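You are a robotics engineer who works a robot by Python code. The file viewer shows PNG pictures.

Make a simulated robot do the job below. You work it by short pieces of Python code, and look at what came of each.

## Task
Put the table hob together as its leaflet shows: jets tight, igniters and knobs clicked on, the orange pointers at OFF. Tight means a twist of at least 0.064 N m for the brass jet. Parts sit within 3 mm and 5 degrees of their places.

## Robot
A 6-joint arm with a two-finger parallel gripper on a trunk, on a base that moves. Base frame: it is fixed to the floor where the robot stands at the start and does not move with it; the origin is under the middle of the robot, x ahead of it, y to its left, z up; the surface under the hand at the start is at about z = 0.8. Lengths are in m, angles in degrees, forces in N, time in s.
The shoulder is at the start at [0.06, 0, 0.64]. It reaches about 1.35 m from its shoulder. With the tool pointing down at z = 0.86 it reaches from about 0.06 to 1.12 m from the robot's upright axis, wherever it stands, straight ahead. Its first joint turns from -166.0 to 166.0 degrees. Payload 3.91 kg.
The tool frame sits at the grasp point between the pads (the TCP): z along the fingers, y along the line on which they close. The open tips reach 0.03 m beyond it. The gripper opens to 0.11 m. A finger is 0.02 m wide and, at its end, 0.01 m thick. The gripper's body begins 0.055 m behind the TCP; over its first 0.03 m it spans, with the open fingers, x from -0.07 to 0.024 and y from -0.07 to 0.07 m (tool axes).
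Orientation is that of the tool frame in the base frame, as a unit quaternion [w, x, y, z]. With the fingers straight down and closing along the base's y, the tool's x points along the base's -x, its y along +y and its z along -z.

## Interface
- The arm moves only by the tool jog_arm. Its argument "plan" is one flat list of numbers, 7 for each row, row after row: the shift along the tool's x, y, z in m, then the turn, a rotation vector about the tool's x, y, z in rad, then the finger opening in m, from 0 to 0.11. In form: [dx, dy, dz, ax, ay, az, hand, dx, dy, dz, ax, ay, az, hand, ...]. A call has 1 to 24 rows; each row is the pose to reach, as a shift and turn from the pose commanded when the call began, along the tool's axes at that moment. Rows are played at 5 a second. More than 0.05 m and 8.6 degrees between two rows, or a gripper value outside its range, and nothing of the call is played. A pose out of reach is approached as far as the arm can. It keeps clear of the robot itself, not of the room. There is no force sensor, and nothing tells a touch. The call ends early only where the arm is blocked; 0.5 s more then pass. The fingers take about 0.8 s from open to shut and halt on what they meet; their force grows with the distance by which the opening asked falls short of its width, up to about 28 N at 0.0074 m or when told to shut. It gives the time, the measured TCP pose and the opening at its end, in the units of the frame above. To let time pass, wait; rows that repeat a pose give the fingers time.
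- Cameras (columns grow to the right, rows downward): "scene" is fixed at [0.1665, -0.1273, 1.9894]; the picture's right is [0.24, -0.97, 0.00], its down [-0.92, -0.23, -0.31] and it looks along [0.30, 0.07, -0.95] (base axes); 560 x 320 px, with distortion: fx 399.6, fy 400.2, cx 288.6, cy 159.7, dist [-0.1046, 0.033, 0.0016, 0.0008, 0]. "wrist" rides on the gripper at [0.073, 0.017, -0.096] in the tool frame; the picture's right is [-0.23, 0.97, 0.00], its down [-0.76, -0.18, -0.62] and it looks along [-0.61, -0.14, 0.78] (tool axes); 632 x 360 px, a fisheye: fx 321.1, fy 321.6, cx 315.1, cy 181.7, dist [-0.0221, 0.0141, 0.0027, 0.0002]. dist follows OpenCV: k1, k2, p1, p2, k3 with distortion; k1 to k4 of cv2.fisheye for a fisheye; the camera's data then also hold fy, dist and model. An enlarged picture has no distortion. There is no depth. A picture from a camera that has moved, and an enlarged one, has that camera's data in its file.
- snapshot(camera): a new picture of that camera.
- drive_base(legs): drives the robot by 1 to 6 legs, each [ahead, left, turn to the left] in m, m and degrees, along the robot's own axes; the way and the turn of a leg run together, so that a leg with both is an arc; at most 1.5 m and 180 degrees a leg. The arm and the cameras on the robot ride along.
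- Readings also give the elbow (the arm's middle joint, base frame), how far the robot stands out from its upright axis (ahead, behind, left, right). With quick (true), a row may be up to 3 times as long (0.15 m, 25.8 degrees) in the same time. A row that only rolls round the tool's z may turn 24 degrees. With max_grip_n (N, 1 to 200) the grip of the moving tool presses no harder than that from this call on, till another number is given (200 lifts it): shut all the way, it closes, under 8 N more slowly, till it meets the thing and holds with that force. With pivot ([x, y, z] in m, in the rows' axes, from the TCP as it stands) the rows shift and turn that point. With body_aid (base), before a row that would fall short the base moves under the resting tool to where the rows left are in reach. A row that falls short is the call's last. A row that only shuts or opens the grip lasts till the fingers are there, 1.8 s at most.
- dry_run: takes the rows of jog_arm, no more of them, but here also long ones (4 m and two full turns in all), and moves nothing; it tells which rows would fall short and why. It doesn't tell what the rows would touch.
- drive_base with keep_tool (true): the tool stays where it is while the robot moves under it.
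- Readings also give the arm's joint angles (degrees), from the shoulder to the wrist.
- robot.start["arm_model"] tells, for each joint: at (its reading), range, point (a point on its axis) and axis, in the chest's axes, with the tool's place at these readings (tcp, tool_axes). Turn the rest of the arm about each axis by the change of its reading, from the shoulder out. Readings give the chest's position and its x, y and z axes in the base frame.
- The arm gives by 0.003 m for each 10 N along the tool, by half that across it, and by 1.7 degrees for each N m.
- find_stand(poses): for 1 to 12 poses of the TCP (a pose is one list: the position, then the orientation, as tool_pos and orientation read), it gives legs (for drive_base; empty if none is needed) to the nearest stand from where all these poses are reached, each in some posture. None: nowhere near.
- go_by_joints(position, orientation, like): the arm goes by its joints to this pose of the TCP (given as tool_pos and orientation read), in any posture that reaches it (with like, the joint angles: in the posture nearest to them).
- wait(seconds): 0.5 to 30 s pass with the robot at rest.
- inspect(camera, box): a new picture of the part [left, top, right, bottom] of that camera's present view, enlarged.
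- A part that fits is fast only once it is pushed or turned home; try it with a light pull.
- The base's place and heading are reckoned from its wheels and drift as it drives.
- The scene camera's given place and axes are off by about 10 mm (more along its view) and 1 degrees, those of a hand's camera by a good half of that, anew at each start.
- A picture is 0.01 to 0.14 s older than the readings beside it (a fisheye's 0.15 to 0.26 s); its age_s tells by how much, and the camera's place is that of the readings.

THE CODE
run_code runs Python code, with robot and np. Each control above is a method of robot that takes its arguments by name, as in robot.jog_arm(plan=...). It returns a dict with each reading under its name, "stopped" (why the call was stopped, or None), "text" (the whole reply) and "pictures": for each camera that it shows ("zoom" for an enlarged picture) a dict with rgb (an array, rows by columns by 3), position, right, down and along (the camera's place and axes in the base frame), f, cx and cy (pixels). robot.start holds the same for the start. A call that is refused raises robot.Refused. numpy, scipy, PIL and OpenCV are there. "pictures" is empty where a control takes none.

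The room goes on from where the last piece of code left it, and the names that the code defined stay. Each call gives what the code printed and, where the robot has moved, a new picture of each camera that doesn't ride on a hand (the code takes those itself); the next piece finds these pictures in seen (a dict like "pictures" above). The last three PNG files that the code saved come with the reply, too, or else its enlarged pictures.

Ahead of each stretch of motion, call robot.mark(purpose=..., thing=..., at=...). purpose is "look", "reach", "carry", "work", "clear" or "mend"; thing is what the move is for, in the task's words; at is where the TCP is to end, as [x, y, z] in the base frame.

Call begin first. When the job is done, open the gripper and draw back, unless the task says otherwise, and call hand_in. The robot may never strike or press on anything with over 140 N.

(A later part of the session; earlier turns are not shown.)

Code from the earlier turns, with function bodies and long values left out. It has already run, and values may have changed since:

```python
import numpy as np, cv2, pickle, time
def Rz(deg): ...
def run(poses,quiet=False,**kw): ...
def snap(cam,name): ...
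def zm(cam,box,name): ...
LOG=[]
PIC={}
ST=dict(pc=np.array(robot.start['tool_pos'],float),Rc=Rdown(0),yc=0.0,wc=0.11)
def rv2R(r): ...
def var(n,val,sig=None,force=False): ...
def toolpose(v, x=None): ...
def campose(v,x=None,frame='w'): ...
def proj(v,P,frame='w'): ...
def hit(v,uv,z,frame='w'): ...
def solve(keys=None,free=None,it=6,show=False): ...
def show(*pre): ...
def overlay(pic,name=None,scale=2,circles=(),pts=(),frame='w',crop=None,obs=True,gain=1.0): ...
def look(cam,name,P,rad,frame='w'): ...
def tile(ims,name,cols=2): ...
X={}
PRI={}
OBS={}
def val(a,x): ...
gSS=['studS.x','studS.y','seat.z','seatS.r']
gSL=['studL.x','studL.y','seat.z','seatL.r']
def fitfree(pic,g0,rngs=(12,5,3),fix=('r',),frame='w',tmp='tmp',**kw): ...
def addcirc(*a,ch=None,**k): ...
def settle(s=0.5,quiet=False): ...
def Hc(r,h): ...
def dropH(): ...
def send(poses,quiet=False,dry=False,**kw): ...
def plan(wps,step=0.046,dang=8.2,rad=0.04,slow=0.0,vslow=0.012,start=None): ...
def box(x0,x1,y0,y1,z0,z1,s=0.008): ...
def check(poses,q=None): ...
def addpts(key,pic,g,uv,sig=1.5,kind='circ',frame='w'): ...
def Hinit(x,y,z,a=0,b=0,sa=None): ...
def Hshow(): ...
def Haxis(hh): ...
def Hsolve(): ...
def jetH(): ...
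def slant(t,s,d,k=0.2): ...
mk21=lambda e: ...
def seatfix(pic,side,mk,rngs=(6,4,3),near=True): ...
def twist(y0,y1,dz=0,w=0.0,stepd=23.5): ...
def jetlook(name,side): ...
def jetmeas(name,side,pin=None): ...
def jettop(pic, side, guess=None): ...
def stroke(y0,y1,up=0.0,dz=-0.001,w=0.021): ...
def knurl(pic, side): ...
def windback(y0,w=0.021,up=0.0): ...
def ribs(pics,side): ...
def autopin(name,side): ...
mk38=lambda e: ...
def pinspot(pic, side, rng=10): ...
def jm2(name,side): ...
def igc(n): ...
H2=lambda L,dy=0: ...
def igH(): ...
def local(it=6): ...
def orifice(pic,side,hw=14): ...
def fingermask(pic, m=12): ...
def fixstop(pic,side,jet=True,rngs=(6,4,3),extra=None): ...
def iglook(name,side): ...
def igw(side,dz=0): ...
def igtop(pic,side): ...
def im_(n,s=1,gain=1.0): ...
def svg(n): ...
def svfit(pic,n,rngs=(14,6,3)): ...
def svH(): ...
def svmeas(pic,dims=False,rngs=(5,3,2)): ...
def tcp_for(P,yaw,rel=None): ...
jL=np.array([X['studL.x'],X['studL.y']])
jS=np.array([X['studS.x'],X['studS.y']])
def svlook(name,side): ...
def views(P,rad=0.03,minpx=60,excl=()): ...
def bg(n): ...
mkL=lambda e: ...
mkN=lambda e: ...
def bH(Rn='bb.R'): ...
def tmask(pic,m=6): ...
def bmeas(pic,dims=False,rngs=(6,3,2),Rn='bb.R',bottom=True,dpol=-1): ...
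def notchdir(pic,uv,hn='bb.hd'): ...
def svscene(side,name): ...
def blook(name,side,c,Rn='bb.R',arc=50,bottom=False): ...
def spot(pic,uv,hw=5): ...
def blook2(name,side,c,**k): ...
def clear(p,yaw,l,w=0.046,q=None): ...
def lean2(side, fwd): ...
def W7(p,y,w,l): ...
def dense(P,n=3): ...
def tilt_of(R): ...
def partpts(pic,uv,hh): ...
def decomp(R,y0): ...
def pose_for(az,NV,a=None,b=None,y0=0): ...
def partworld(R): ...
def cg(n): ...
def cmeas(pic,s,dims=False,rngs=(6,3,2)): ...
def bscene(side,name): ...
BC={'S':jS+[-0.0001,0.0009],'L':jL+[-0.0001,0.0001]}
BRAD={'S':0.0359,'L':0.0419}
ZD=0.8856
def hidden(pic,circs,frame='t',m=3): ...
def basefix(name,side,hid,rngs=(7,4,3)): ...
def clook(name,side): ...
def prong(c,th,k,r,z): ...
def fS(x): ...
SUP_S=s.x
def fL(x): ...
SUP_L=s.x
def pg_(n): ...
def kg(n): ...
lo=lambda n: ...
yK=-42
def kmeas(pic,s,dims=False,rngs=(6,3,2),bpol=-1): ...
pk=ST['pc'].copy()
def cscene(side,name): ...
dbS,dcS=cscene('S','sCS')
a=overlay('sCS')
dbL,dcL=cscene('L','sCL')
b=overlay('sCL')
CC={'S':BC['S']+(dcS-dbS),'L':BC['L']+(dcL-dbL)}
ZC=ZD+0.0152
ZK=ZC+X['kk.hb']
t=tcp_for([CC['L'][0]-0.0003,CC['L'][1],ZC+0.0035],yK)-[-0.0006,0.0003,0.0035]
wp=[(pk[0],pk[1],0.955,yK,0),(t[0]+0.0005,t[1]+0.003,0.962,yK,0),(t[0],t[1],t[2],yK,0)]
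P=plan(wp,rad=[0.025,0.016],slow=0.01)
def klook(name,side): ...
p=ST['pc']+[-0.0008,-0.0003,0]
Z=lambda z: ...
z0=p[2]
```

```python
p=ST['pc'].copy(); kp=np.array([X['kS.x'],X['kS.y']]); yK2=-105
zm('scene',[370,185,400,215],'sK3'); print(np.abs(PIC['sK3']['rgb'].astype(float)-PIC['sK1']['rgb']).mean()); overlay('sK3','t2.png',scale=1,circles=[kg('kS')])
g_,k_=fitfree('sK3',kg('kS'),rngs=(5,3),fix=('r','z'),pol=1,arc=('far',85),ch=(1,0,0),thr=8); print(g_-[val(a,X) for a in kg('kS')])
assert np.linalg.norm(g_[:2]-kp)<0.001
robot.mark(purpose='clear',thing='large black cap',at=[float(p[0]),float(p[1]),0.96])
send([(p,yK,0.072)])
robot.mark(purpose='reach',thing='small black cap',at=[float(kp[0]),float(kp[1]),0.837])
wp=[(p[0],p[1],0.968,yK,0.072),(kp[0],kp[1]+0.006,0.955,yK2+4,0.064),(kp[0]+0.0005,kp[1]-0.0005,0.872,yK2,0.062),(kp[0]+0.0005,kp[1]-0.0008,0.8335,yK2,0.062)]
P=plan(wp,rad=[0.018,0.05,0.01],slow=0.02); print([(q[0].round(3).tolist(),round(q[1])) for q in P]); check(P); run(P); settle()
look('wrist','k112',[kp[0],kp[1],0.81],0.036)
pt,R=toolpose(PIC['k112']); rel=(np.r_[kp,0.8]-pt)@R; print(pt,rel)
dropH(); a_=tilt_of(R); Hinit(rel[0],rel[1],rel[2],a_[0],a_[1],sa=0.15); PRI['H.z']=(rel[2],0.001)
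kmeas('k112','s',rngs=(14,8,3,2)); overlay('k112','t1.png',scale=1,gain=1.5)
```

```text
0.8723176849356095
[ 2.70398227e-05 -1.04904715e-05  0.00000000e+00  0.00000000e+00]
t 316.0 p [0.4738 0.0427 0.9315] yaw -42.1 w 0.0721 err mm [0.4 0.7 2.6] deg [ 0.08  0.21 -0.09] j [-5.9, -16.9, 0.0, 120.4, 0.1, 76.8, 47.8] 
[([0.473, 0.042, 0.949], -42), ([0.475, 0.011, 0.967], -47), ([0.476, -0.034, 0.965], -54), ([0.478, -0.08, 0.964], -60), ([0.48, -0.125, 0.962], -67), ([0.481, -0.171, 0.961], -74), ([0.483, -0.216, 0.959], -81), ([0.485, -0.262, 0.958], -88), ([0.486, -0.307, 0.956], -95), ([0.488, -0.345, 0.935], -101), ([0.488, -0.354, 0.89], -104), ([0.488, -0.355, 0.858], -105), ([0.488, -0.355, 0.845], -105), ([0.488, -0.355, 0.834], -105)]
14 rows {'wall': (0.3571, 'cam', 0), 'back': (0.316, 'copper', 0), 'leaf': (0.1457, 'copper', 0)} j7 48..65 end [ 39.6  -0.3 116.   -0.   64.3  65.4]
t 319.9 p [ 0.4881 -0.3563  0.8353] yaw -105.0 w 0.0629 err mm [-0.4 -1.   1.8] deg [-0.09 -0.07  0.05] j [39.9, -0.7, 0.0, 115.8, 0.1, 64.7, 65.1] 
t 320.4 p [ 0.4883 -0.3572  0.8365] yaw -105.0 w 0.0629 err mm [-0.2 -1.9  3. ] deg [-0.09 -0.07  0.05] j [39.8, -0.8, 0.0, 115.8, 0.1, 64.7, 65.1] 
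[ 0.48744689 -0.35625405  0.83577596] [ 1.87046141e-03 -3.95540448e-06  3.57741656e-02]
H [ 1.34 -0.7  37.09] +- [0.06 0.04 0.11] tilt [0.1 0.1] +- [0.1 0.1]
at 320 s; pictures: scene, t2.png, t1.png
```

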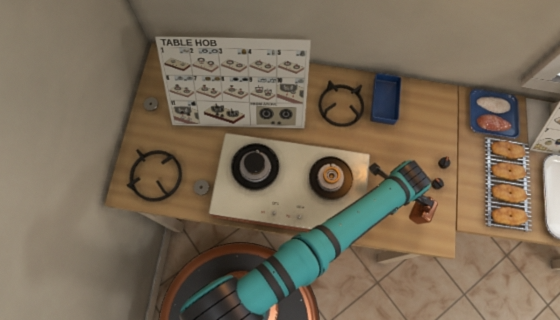

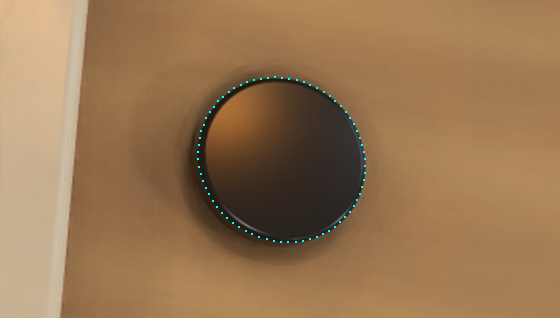

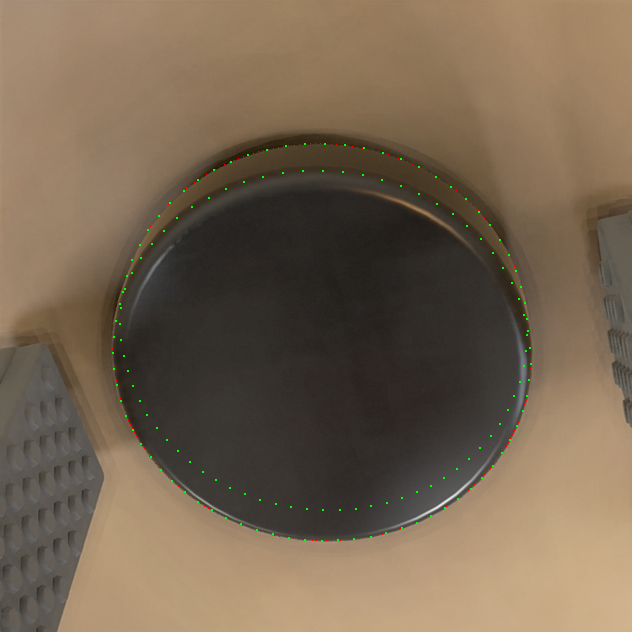

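```python
X['kk.Rst']=0.0236
pk=ST['pc'].copy()
send([(pk,yK2,0)]); settle()
look('wrist','k113',[0,0,0.028],0.036,frame='t')
for k in [k for k in OBS if k.startswith('H')]: OBS.pop(k)
PRI.pop('H.z',None); X['H.y']=0; kmeas('k113','s',rngs=(8,3,2)); overlay('k113','t1.png',scale=1,gain=1.5)
REL=Haxis(0); yK3=-128.7
t=tcp_for([CC['S'][0]-0.0002,CC['S'][1]-0.0002,ZC+0.004],yK3)-[-0.0007,0.0,0.003]
robot.mark(purpose='carry',thing='small black cap',at=[float(t[0]),float(t[1]),0.932])
wp=[(pk[0],pk[1],0.955,yK2-3,0),(t[0],t[1]-0.003,0.962,yK3,0),(t[0],t[1],t[2],yK3,0)]
P=plan(wp,rad=[0.03,0.016],slow=0.01); print([(q[0].round(3).tolist()) for q in P])
if abs(ST['w']-0.0472)<0.002:
    run(P); settle(); pt114,R114,e114=klook('k114','S')
```

```text
t 321.6 p [ 0.4882 -0.3573  0.8365] yaw -105.1 w 0.0472 err mm [-0.3 -2.   3. ] deg [ 0.09  0.07 -0.11] j [39.9, -0.7, 0.0, 115.8, 0.1, 64.9, 65.1] 
t 322.1 p [ 0.4881 -0.3573  0.8365] yaw -105.1 w 0.0472 err mm [-0.4 -2.   3. ] deg [ 0.09  0.07 -0.11] j [39.9, -0.7, 0.0, 115.8, 0.1, 64.9, 65.1] 
H [ 1.47  0.04 36.63] +- [0.07 0.04 0.12] tilt [0.1 0.1] +- [0.1 0.1]
[[0.488, -0.355, 0.851], [0.488, -0.355, 0.891], [0.488, -0.355, 0.933], [0.49, -0.324, 0.956], [0.492, -0.281, 0.958], [0.494, -0.238, 0.96], [0.496, -0.197, 0.961], [0.497, -0.178, 0.949], [0.497, -0.177, 0.938]]
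t 324.5 p [ 0.4969 -0.1785  0.9401] yaw -128.8 w 0.0472 err mm [ 0.3 -1.5  1.7] deg [-0.05  0.1  -0.12] j [22.1, -11.6, 0.0, 115.0, -0.1, 76.4, 106.6] 
t 325.0 p [ 0.4971 -0.1785  0.9398] yaw -128.8 w 0.0472 err mm [ 0.5 -1.5  1.4] deg [-0.05  0.1  -0.12] j [22.1, -11.5, 0.0, 115.0, -0.1, 76.4, 106.7] 
H [ 1.4   0.   37.05] +- [0.12 0.05 0.18] tilt [0.1 0.2] +- [0.2 0.3]
k114 tcp [ 0.497  -0.1779  0.9407] true-cmd [ 0.4 -0.9  2.3] part - place [ 0.87 -1.27  8.7 ]
at 325 s; pictures: scene, t1.png, k114.png
```

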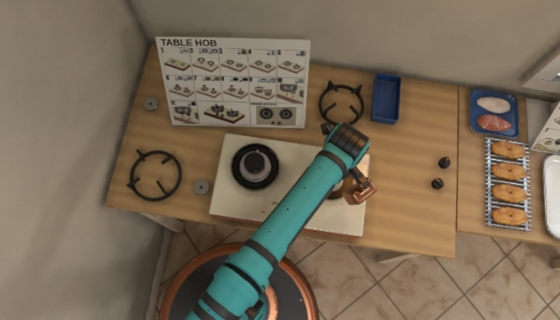

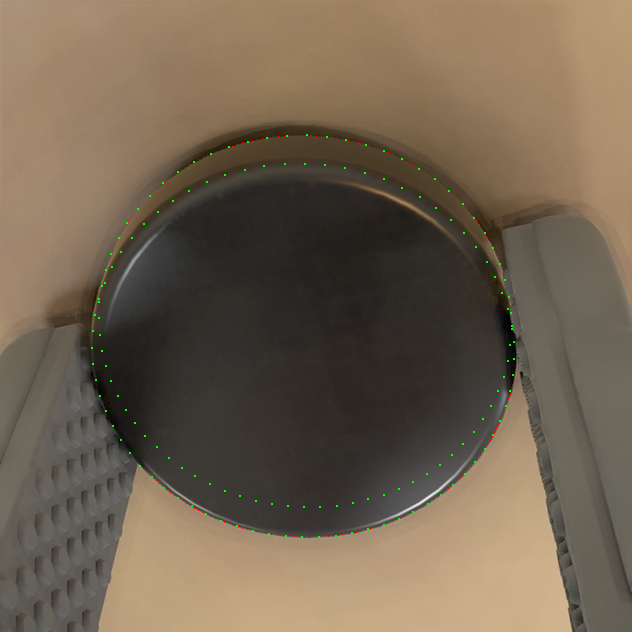

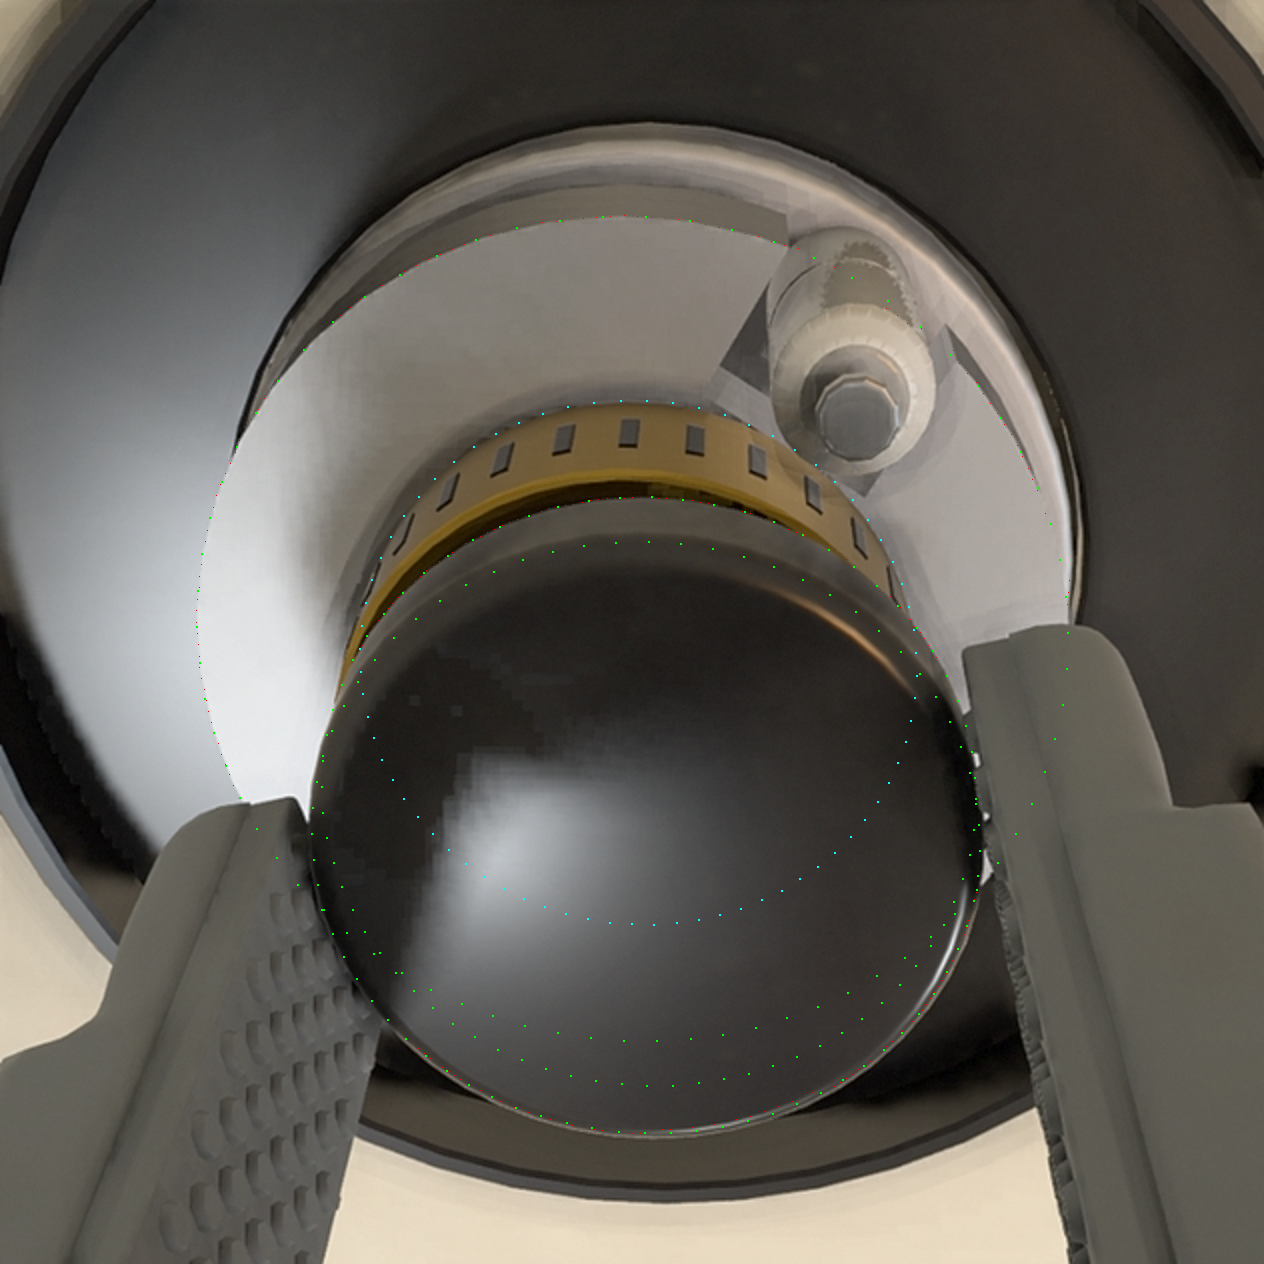

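```python
p=ST['pc']+[-0.0009,0.0009,-0.0013]
send([(p,yK3,0)]); settle()
pt115,R115,e115=klook('k115','S')
if np.linalg.norm(e115[:2])<0.0008:
    Z=lambda z:np.r_[p[:2]-0.5*e115[:2],z]; z0=p[2]; d=e115[2]+0.0013
    send([(Z(z0-0.002),yK3,0),(Z(z0-0.005),yK3,0),(Z(z0-d),yK3,0)]); settle()
    pt116,R116,e116=klook('k116','S')
```

```text
t 325.7 p [ 0.495 -0.177  0.94 ] yaw -128.8 w 0.0472 err mm [-0.7 -0.9  2.9] deg [-0.15  0.05 -0.12] j [22.1, -11.7, 0.0, 115.2, -0.1, 76.4, 106.7] 
t 326.2 p [ 0.4951 -0.177   0.9396] yaw -128.8 w 0.0472 err mm [-0.6 -0.9  2.5] deg [-0.05  0.1  -0.12] j [22.1, -11.7, 0.0, 115.2, -0.1, 76.3, 106.7] 
H [1.420e+00 2.000e-02 3.695e+01] +- [0.12 0.05 0.19] tilt [0.2 0.3] +- [0.2 0.3]
k115 tcp [ 0.4957 -0.1768  0.9399] true-cmd [ 0.1 -0.7  2.8] part - place [-0.44 -0.18  7.98]
t 327.4 p [ 0.4958 -0.177   0.9323] yaw -128.8 w 0.0472 err mm [-0.1 -1.   4.5] deg [-0.15  0.05 -0.12] j [21.9, -11.6, 0.0, 116.0, -0.1, 75.5, 106.8] 
t 327.9 p [ 0.4959 -0.177   0.9323] yaw -128.8 w 0.0472 err mm [ 0.  -1.   4.5] deg [-0.15  0.05 -0.12] j [21.9, -11.6, 0.0, 116.0, -0.1, 75.5, 106.8] 
H [ 1.56  0.08 36.77] +- [0.13 0.06 0.2 ] tilt [0.2 0.5] +- [0.3 0.3]
k116 tcp [ 0.4959 -0.1759  0.9322] true-cmd [0.  0.1 4.3] part - place [-0.07  0.78  0.44]
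at 328 s; pictures: scene, k115.png, k116.png
```

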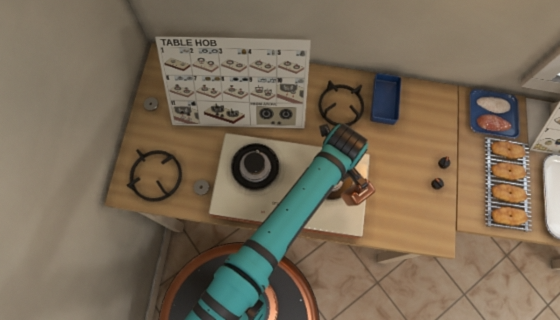

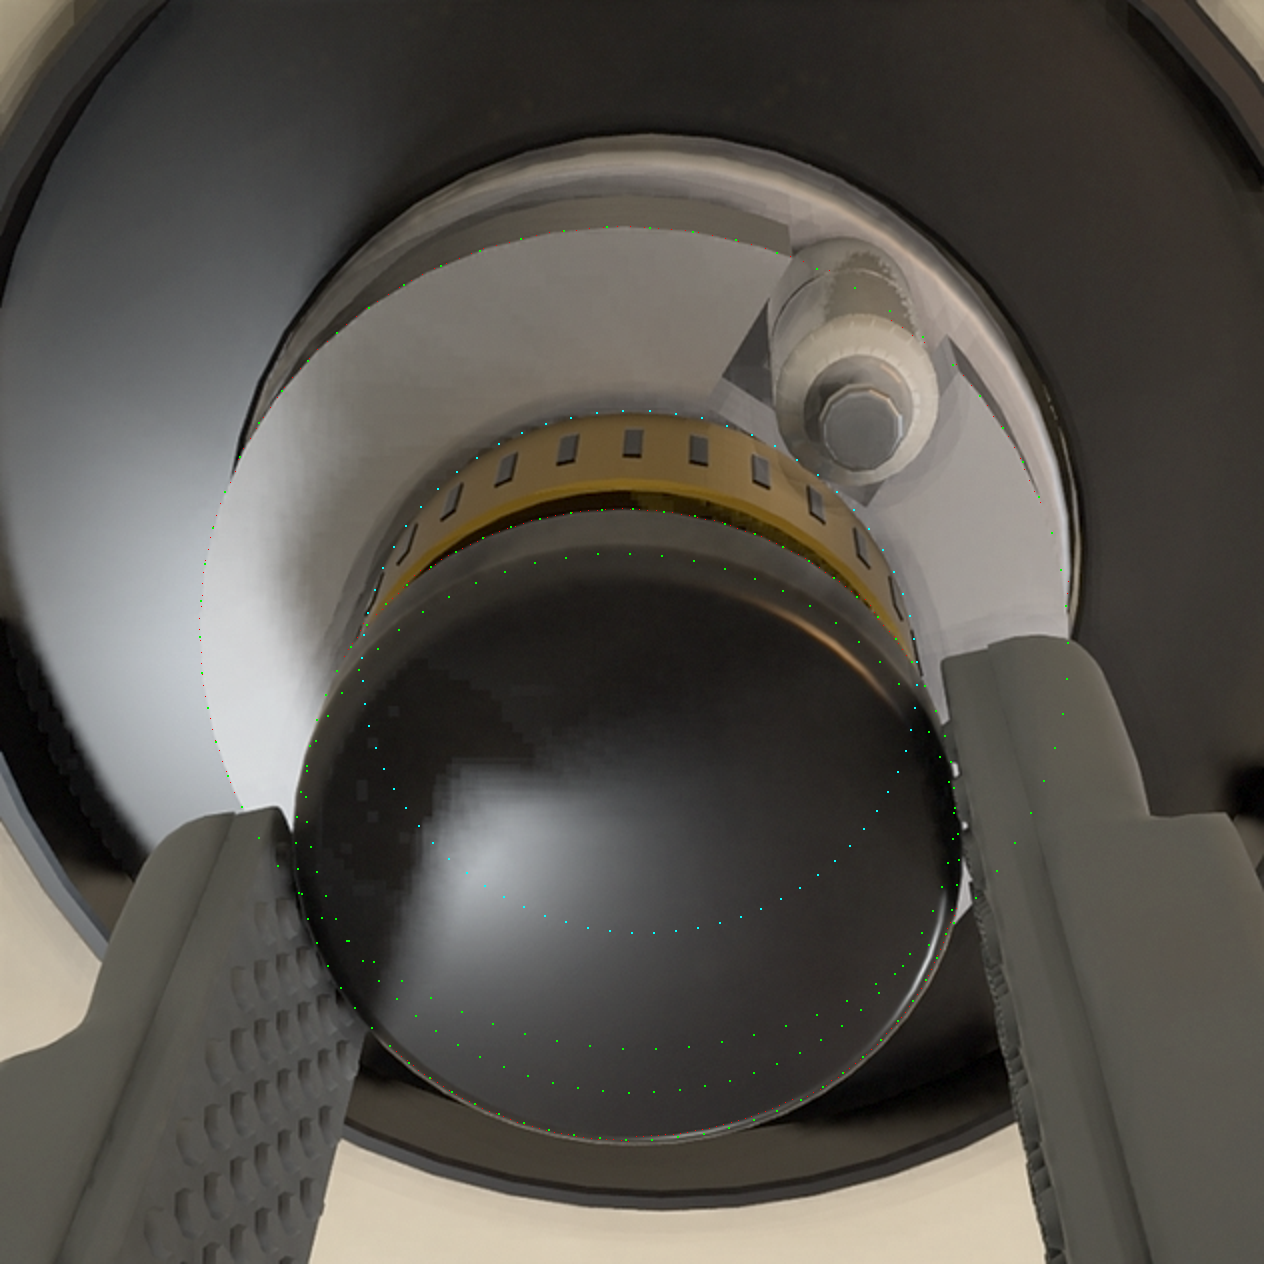

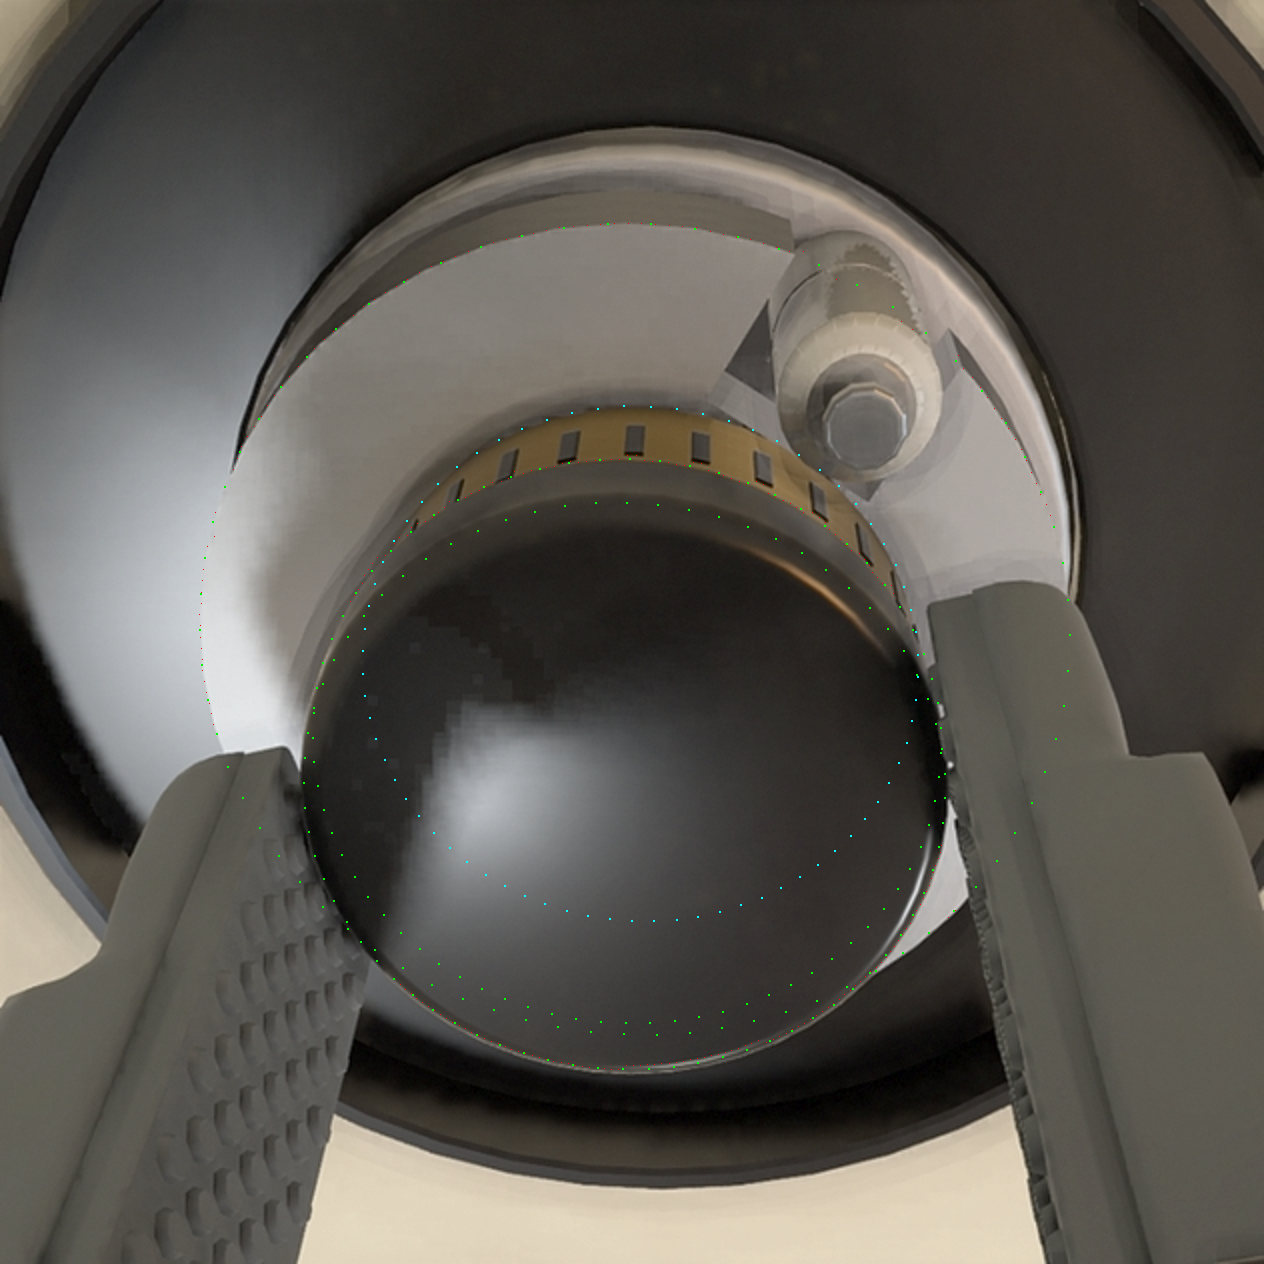

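```python
p=ST['pc'].copy(); sc=np.array([X['pS.x'],X['pS.y']]); yS=SUP_S[2]-180
zm('scene',[312,74,372,134],'sP3'); print('change',np.abs(PIC['sP3']['rgb'][:200].astype(float)-PIC['sP1']['rgb'][:200]).mean())
g=prong(sc,yS,0,0.0645,0.851); print(g,yS)
wp=[(p[0],p[1],0.968,yK3,0.05),(g[0]-0.004,g[1]+0.001,0.96,yS,0.028),(g[0]+0.0005,g[1]-0.0003,0.895,yS,0.026),(g[0]+0.0005,g[1]-0.0005,0.8485,yS,0.026)]
P=plan(wp,rad=[0.018,0.04,0.01],slow=0.04,vslow=0.016,start=list(p)+[yK3,0.06,0,0]); print([(q[0].round(3).tolist(),round(q[2],3)) for q in P]); check(P)
assert np.abs(PIC['sP3']['rgb'][:200].astype(float)-PIC['sP1']['rgb'][:200]).mean()<4
robot.mark(purpose='clear',thing='small black cap',at=[float(p[0]),float(p[1]),0.96])
send([(p,yK3,0.06)])
robot.mark(purpose='reach',thing='small pan support',at=[float(x) for x in g])
run(P); settle()
look('wrist','p117',[sc[0]-0.015,sc[1]-0.018,0.815],0.075)
def prongpts(c,th,ro,ri,z=0.8609): return [prong(c,th,k,r,z) for k in range(4) for r in (ro,ri)]
overlay('p117','t1.png',scale=2,gain=1.6,circles=pg_('pS'),pts=prongpts(sc,yS,SUP_S[3],SUP_S[4]))
```

```text
change 1.0530625
[ 0.72176279 -0.21069574  0.851     ] -128.6315034507495
[([0.496, -0.176, 0.947], np.float64(0.055)), ([0.522, -0.18, 0.967], np.float64(0.047)), ([0.565, -0.187, 0.966], np.float64(0.043)), ([0.608, -0.193, 0.964], np.float64(0.039)), ([0.652, -0.2, 0.962], np.float64(0.035)), ([0.695, -0.206, 0.959], np.float64(0.03)), ([0.72, -0.21, 0.928], np.float64(0.027)), ([0.722, -0.211, 0.893], np.float64(0.026)), ([0.722, -0.211, 0.877], np.float64(0.026)), ([0.722, -0.211, 0.862], np.float64(0.026)), ([0.722, -0.211, 0.848], np.float64(0.026))]
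11 rows {'wall': (0.4657, 'fore', 0), 'back': (0.1028, 'cam', 10), 'leaf': (0.096, 'cam', 6)} j7 107..111 end [ 17.7  12.1  99.4  -0.   68.5 111. ]
t 328.4 p [ 0.4958 -0.1775  0.9321] yaw -128.8 w 0.0601 err mm [-0.1 -1.5  4.3] deg [-0.05  0.1  -0.12] j [22.0, -11.5, 0.0, 116.0, -0.1, 75.5, 106.8] 
t 331.3 p [ 0.7215 -0.2103  0.8509] yaw -128.8 w 0.0263 err mm [-0.8  0.9  2.4] deg [ 0.21  0.36 -0.19] j [17.7, 11.5, 0.0, 99.4, 0.0, 69.2, 111.1] 
t 331.8 p [ 0.7214 -0.2103  0.8507] yaw -128.8 w 0.0263 err mm [-0.9  0.9  2.2] deg [ 0.21  0.36 -0.19] j [17.7, 11.5, 0.0, 99.5, 0.0, 69.2, 111.1]
at 332 s; pictures: scene, t1.png
```

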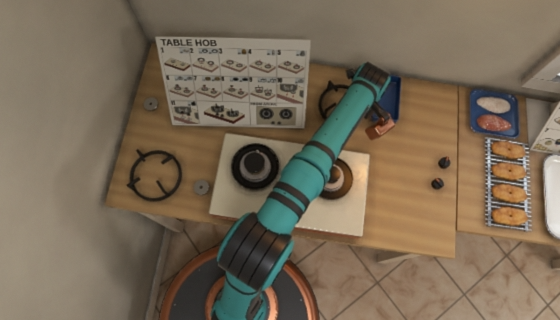

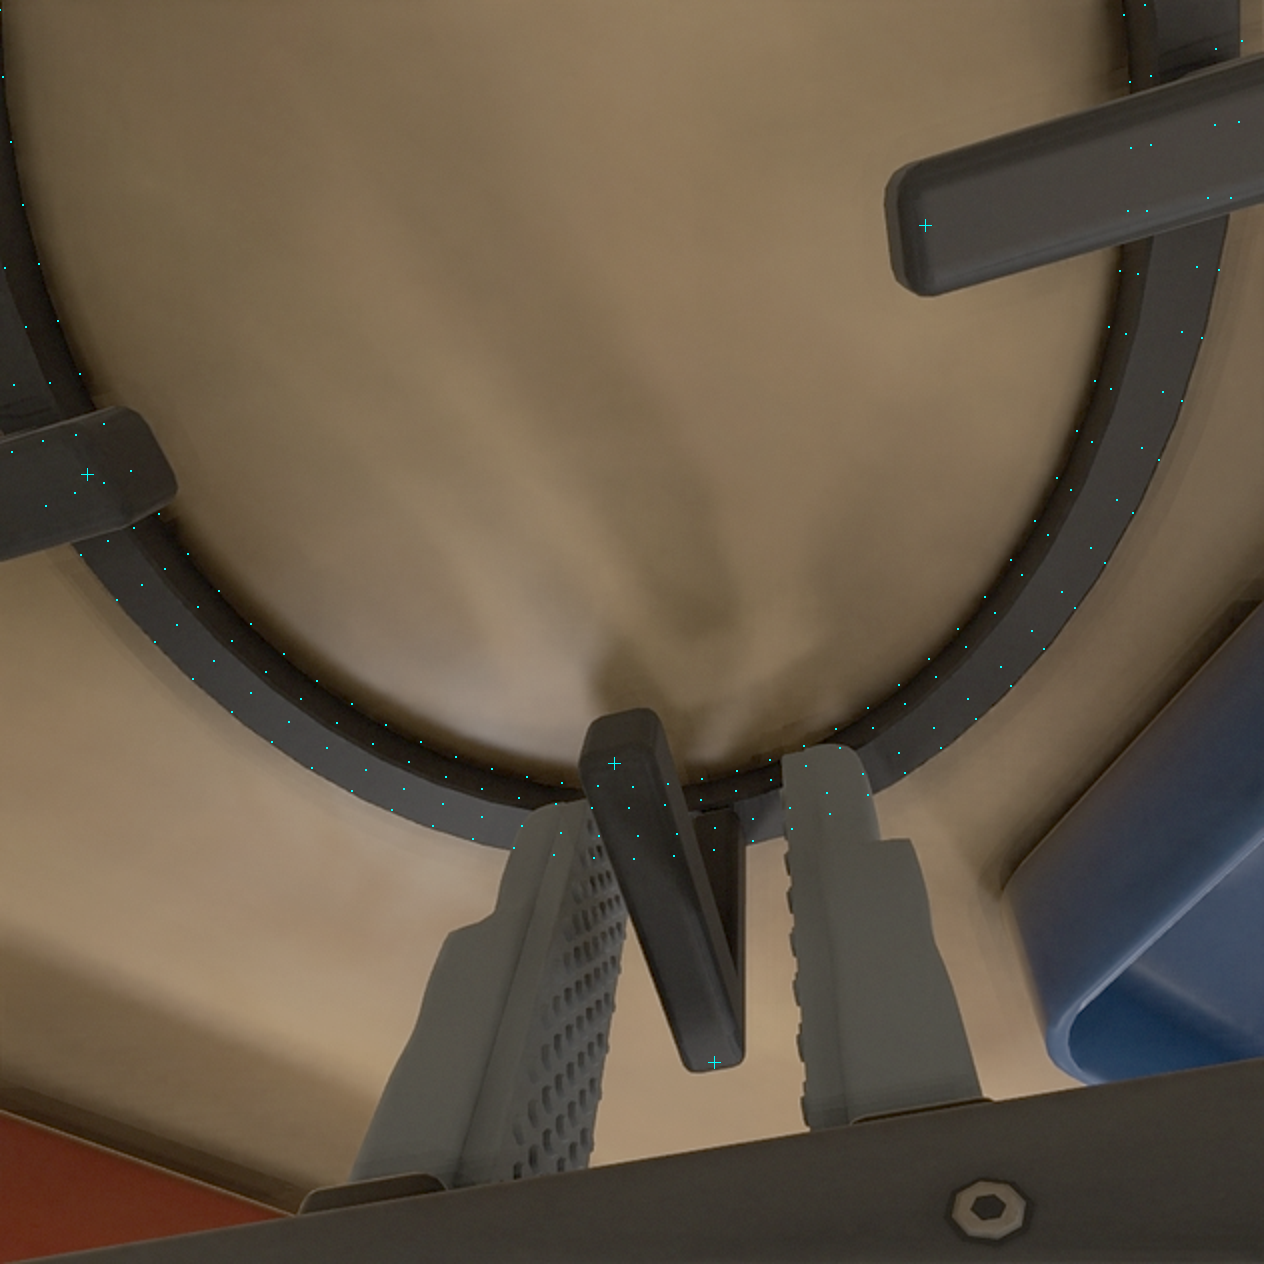

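```python
ps=ST['pc'].copy()
send([(ps,yS,0)],max_grip_n=200); settle()
def ringlook(name):
    snap('wrist','full%d'%len(LOG)); zm('wrist',[130,0,490,215],name)
ringlook('p118')
for n,v_,s_ in (('pp.h',-0.0073,0.0005),('pp.riS',0.065,0.0001),('pp.roS',0.074,0.0003),('pp.riL',0.071,0.0001),('pp.roL',0.080,0.0003)): var(n,v_,s_,force=True)
def pmask(pic,side):
    v=PIC[pic]; M=np.zeros(v['rgb'].shape[:2],np.uint8); Rt=rv2R([X['H.a'],X['H.b'],0]); ri=SUP_S[4] if side=='S' else SUP_L[4]; ro=X['pp.ro'+side]
    for k in range(4):
        Rk=Rz(90*k)
        for B in (box(-ro,-ri+0.002,-0.005,0.005,-0.062,-0.051,0.01),box(-ro-0.001,-ro+0.011,-0.005,0.005,-0.062,-0.005,0.01)):
            Pk=Haxis(0)+(B@Rk.T)@Rt.T; o,Rc=campose(v,frame='t')
            if ((Pk-o)@Rc[:,2]).min()<0.01: continue
            cv2.fillConvexPoly(M,cv2.convexHull(np.clip(proj(v,Pk,'t'),-9000,9000).astype(np.float32)).astype(np.int32),1)
    M=cv2.dilate(M,np.ones((7,7),np.uint8)); m0=tmask(pic)
    return lambda e:m0(e)&(M[np.clip(e[:,1].astype(int),0,M.shape[0]-1),np.clip(e[:,0].astype(int),0,M.shape[1]-1)]==0)
def pmeas(pic,side,rngs=(6,3,2),dims=False,inner=True):
    for rng in rngs:
        mk=pmask(pic,side)
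        addcirc('H1',pic,Hc('pp.ro'+side,'pp.h'),rng,pol=1,arc=(180,115),frame='t',mask=mk,n=200,neff=12,thr=5)
        if inner: addcirc('H2',pic,Hc('pp.ri'+side,0.0),rng,pol=-1,arc=(180,115),frame='t',mask=mk,n=200,neff=12,thr=5)
        solve(keys=[k for k in OBS if k.startswith('H')],free=lambda n:n.startswith('H.') or (dims and n.startswith('pp.')),it=8)
    Hshow()
pt,R=toolpose(PIC['p118']); rel=(np.r_[sc,0.8]-pt)@R; print(rel)
dropH(); a_=tilt_of(R); Hinit(rel[0],rel[1],rel[2],a_[0],a_[1],sa=0.5)
pmeas('p118','S',rngs=(8,4,3,2),dims=True); show('pp.')
overlay('p118','t1.png',scale=2,gain=1.6)
def tscene(side,name):
    j=jL if side=='L' else jS; g=gSL if side=='L' else gSS; ro=0.0696 if side=='L' else 0.0637
    look('scene',name,[j[0],j[1],0.87],0.082)
    for n,v_ in (('q.x',j[0]),('q.y',j[1]),('q.sx',j[0]),('q.sy',j[1]),('q.r',ro)): var(n,v_,force=True)
    for rng in (5,3,2):
        ks=[addcirc('tmpa',name,['q.x','q.y',ZD,BRAD[side]],rng,pol=-1,n=140,arc=(90,50)),addcirc('tmpc',name,['q.x','q.y',ZD,BRAD[side]],rng,pol=-1,arc=(270,50)),addcirc('tmpe',name,['q.x','q.y',ZD,BRAD[side]],min(rng,2),pol=-1,arc=(180,40)),
            addcirc('tmpb',name,['q.sx','q.sy',0.8735,'q.r'],rng,pol=1,arc=('far',88),thr=10),addcirc('tmpd',name,['q.sx','q.sy',0.860,'q.r'],rng,pol=1,arc=('near',88),thr=10)]
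        solve(keys=ks,free=lambda n:n.startswith('q.'))
    db=np.array([X['q.x'],X['q.y']])-BC[side]; dt=np.array([X['q.sx'],X['q.sy']])-db; print(side,'scene bias',(db*1e3).round(2),'tray - jet',((dt-j)*1e3).round(2),'r',X['q.r']); return dt
TC={}; TC['S']=tscene('S','sTS9'); a=overlay('sTS9',gain=1.3); TC['L']=tscene('L','sTL9'); b=overlay('sTL9',gain=1.3); tile([a,b],'t2.png',cols=1)
```

```text
t 332.3 p [ 0.7217 -0.2102  0.8509] yaw -128.8 w 0.0077 err mm [-0.6  1.   2.4] deg [ 0.1   0.05 -0.19] j [17.7, 11.4, 0.0, 99.6, 0.2, 68.8, 111.0] 
t 332.8 p [ 0.7212 -0.2103  0.8509] yaw -128.9 w 0.0078 err mm [-1.1  0.9  2.4] deg [ 0.    0.   -0.29] j [17.7, 11.4, 0.0, 99.6, 0.1, 68.8, 111.1] 
[0.06452634 0.00061004 0.05099526]
H [64.05 -0.18 51.25] +- [0.32 0.25 0.36] tilt [-0.3 -0.1] +- [0.5 0.5]
pp. h=-0.0073(0.4) riS=0.0650(0.1) roS=0.0743(0.2) riL=0.0710(0.0) roL=0.0800(0.0)
S scene bias [ 0.44 -1.07] tray - jet [-0.09  0.52] r 0.06397979970638946
L scene bias [-0.1   0.41] tray - jet [0.61 0.23] r 0.06994935762548149
at 333 s; pictures: scene, t1.png, t2.png
```

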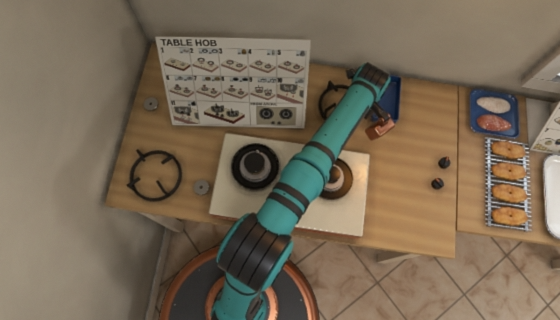

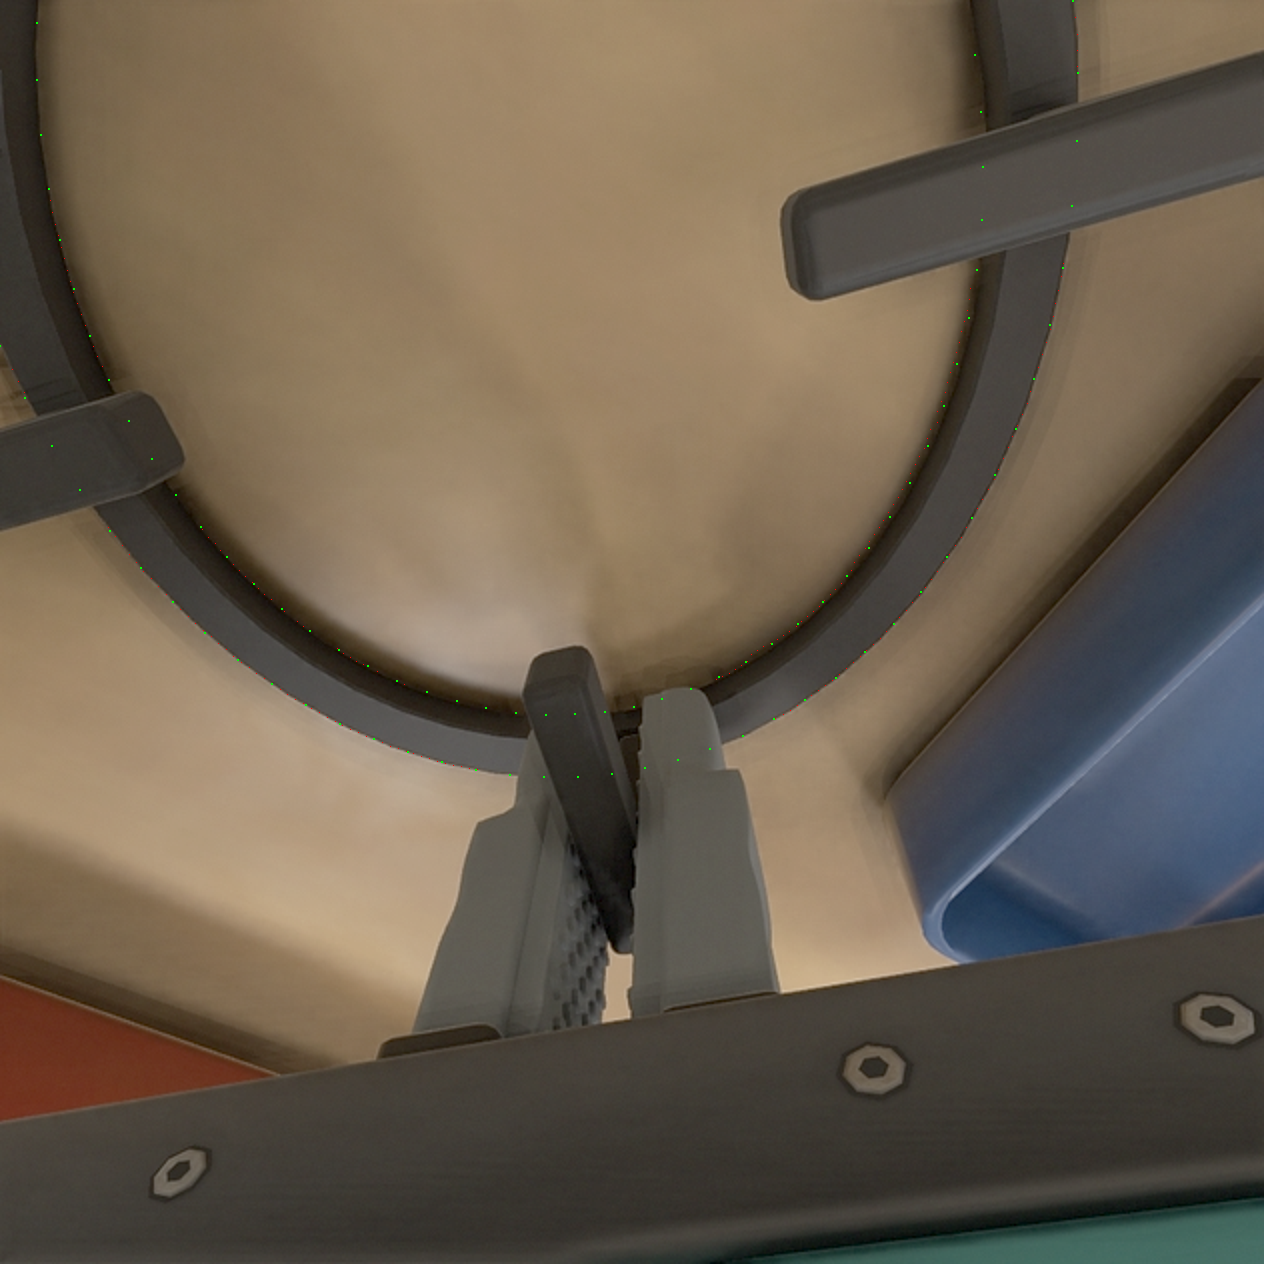

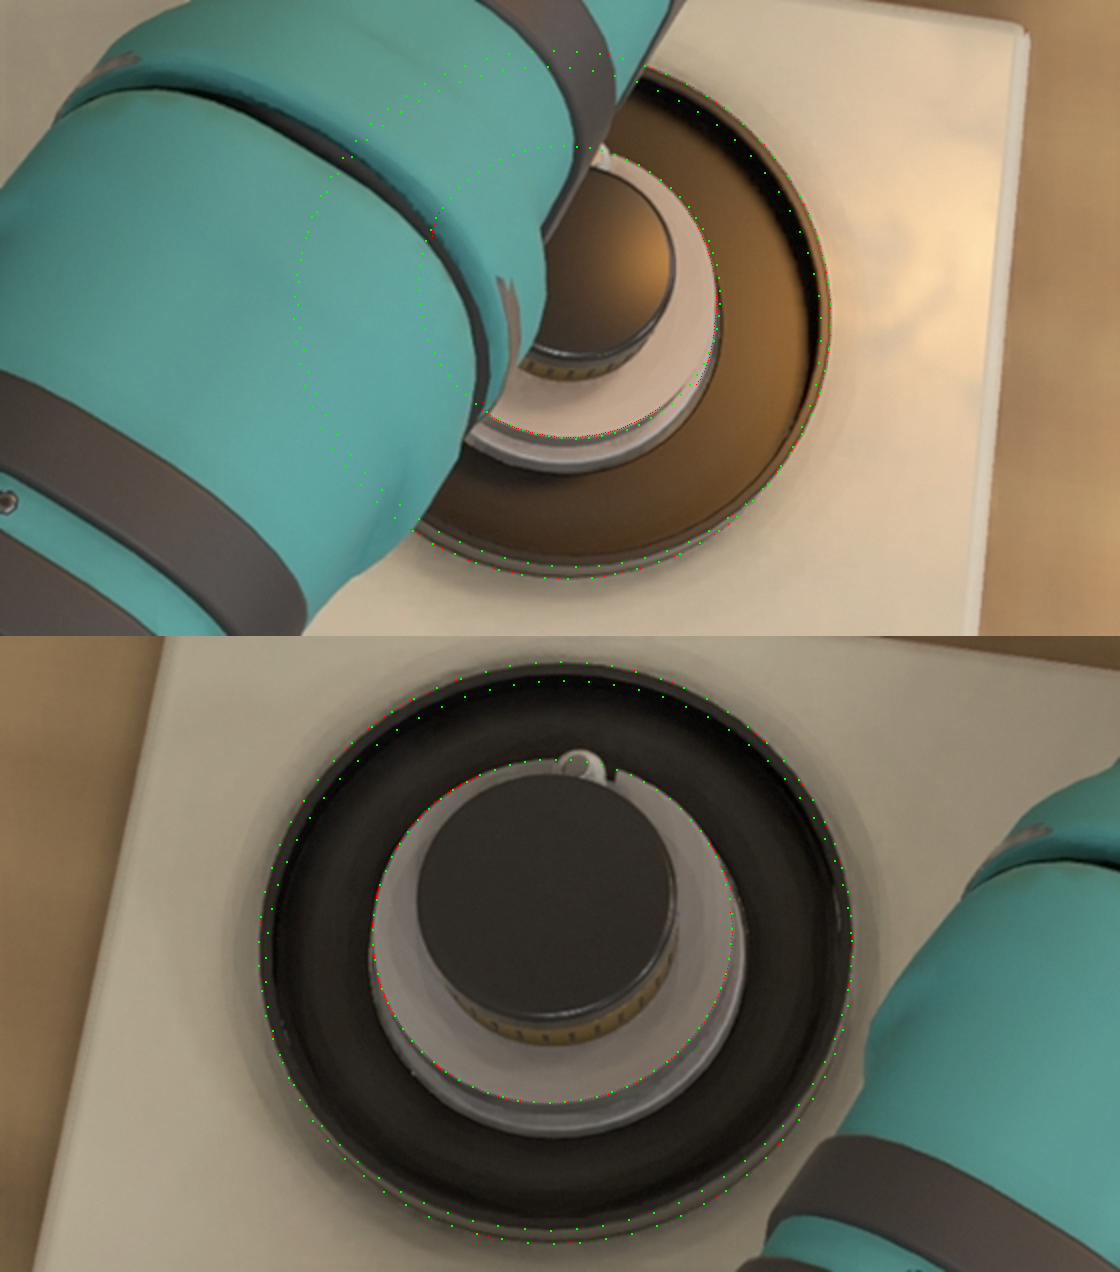

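```python
H0=(Haxis(0).copy(),X['H.a'],X['H.b'])
TC['S']=jS+[0.0,-0.0007]
t=tcp_for([TC['S'][0],TC['S'][1],0.860],yS,Haxis(0))
robot.mark(purpose='carry',thing='small pan support',at=[float(x) for x in t])
wp=[(ps[0],ps[1],0.90,yS,0),(ps[0]-0.035,ps[1]-0.002,0.955,yS,0)]
P=plan(wp,rad=0.03,step=0.036); print([(q[0].round(3).tolist()) for q in P]); run(P); settle()
ringlook('p119')
for k in [k for k in OBS if k.startswith('H')]: OBS.pop(k)
for n in 'ab': PRI['H.'+n]=(X['H.'+n],np.radians(2))
pmeas('p119','S',rngs=(12,6,3,2))
overlay('p119','t1.png',scale=2,gain=1.6)
```

```text
[[0.722, -0.211, 0.861], [0.72, -0.211, 0.89], [0.709, -0.212, 0.92], [0.694, -0.213, 0.944], [0.687, -0.213, 0.955]]
t 334.5 p [ 0.6873 -0.2139  0.9568] yaw -128.7 w 0.0078 err mm [ 0.  -0.7  1.8] deg [-0.3   0.36 -0.03] j [18.8, 6.5, 0.0, 94.4, -0.3, 79.2, 110.0] 
t 335.0 p [ 0.6869 -0.2142  0.9571] yaw -128.7 w 0.0078 err mm [-0.4 -1.   2.1] deg [-0.3   0.36 -0.03] j [18.8, 6.5, 0.0, 94.4, -0.3, 79.2, 109.9] 
H [63.25  0.8  51.66] +- [0.74 0.6  0.37] tilt [1.9 0.7] +- [1.2 1.3]
at 335 s; pictures: scene, t1.png
```

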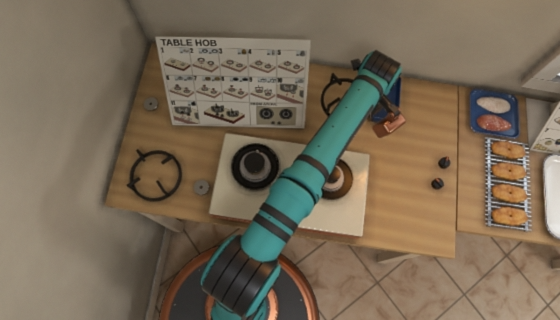

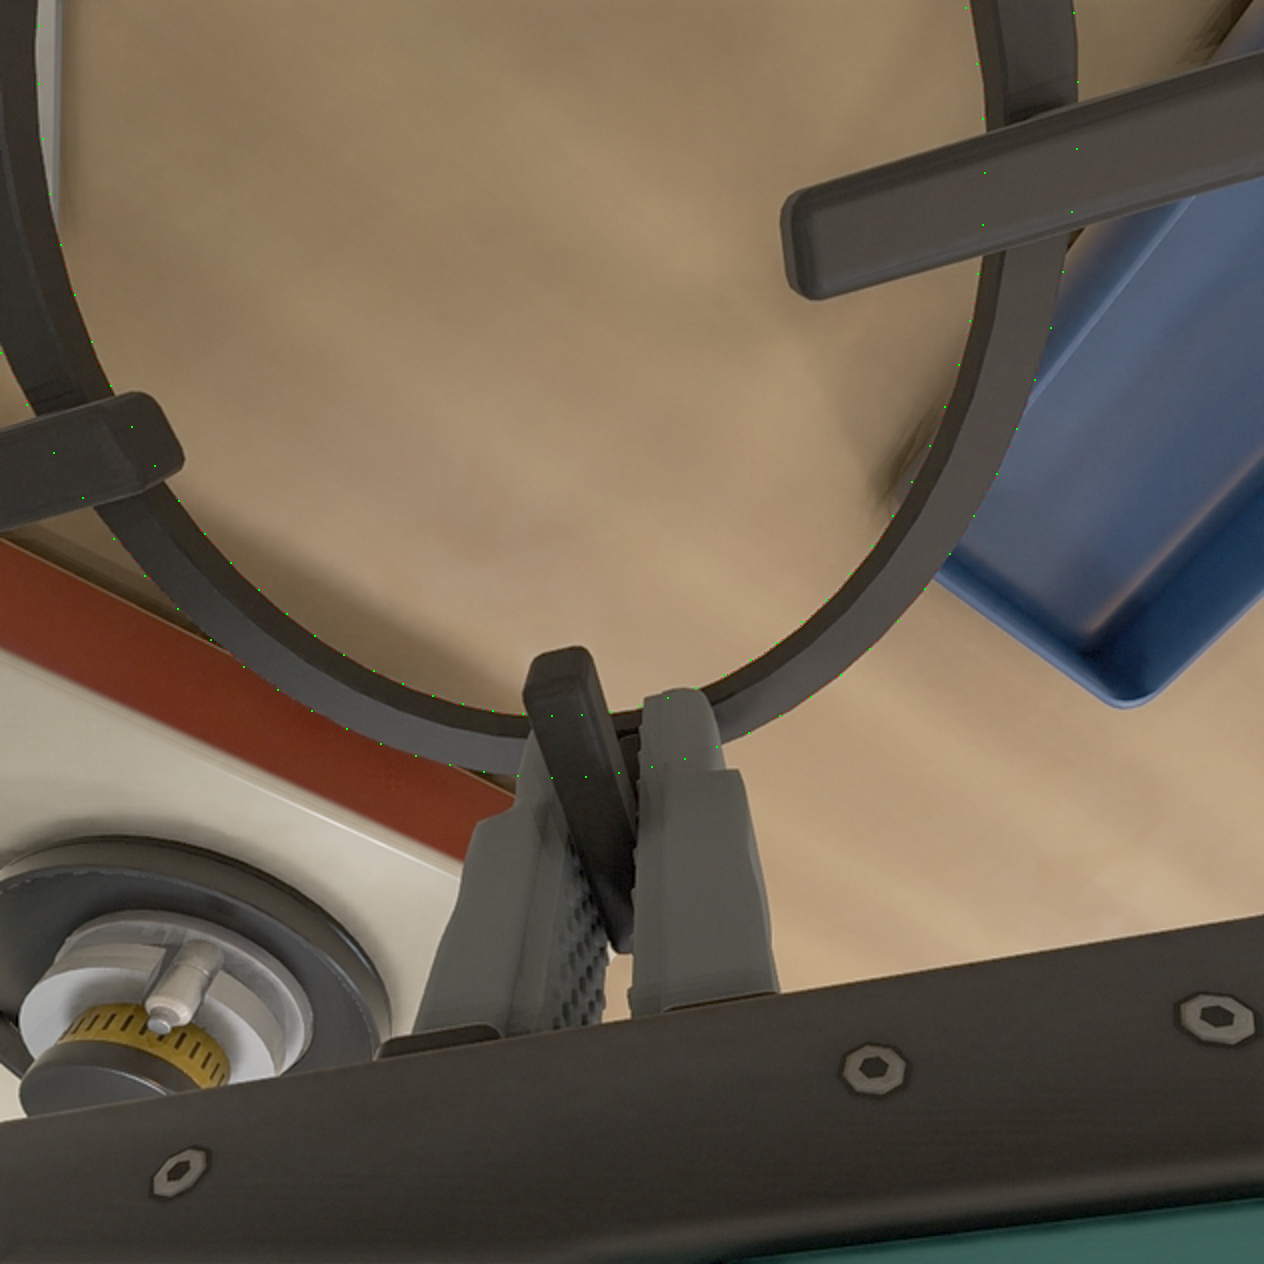

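```python
a_=tilt_of(toolpose(PIC['p118'])[1]); Hinit(H0[0][0],H0[0][1],H0[0][2],a_[0],a_[1],sa=0.1); pmeas('p119','S',rngs=(5,3,2))
REL=Haxis(0); yS2=6.3+45-180+0.2
t=tcp_for([TC['S'][0],TC['S'][1],0.878],yS2)-[-0.001,0.0,0.0025]
p=ST['pc'].copy()
wp=[(p[0]-0.03,p[1]-0.002,0.985,yS,0),(t[0]+0.004,t[1],0.985,yS2,0),(t[0],t[1],t[2],yS2,0)]
P=plan(wp,rad=[0.03,0.022],slow=0.015,step=0.04); print([(q[0].round(3).tolist()) for q in P]); run(P); settle()
ringlook('p120')
overlay('p120','t1.png',scale=2,gain=1.8,circles=[[TC['S'][0],TC['S'][1],0.8735,0.064],[BC['S'][0],BC['S'][1],ZD,BRAD['S']]])
```

```text
H [ 6.386e+01 -5.000e-02  5.115e+01] +- [0.16 0.09 0.19] tilt [ 0.  -0.1] +- [0.1 0.1]
[[0.676, -0.214, 0.966], [0.648, -0.216, 0.982], [0.612, -0.218, 0.985], [0.576, -0.22, 0.985], [0.539, -0.222, 0.985], [0.503, -0.225, 0.985], [0.468, -0.227, 0.98], [0.46, -0.227, 0.951], [0.459, -0.227, 0.937], [0.458, -0.227, 0.927]]
t 337.5 p [ 0.4579 -0.2272  0.9323] yaw -128.7 w 0.0078 err mm [-0.1 -0.2  5.6] deg [-0.1   0.46 -0.16] j [29.6, -12.6, 0.0, 116.9, -0.1, 75.9, 99.1] 
t 338.0 p [ 0.4578 -0.2272  0.9321] yaw -128.7 w 0.0078 err mm [-0.2 -0.2  5.4] deg [-0.1   0.46 -0.16] j [29.6, -12.6, 0.0, 116.9, -0.1, 75.9, 99.1]
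at 338 s; pictures: scene, t1.png
```

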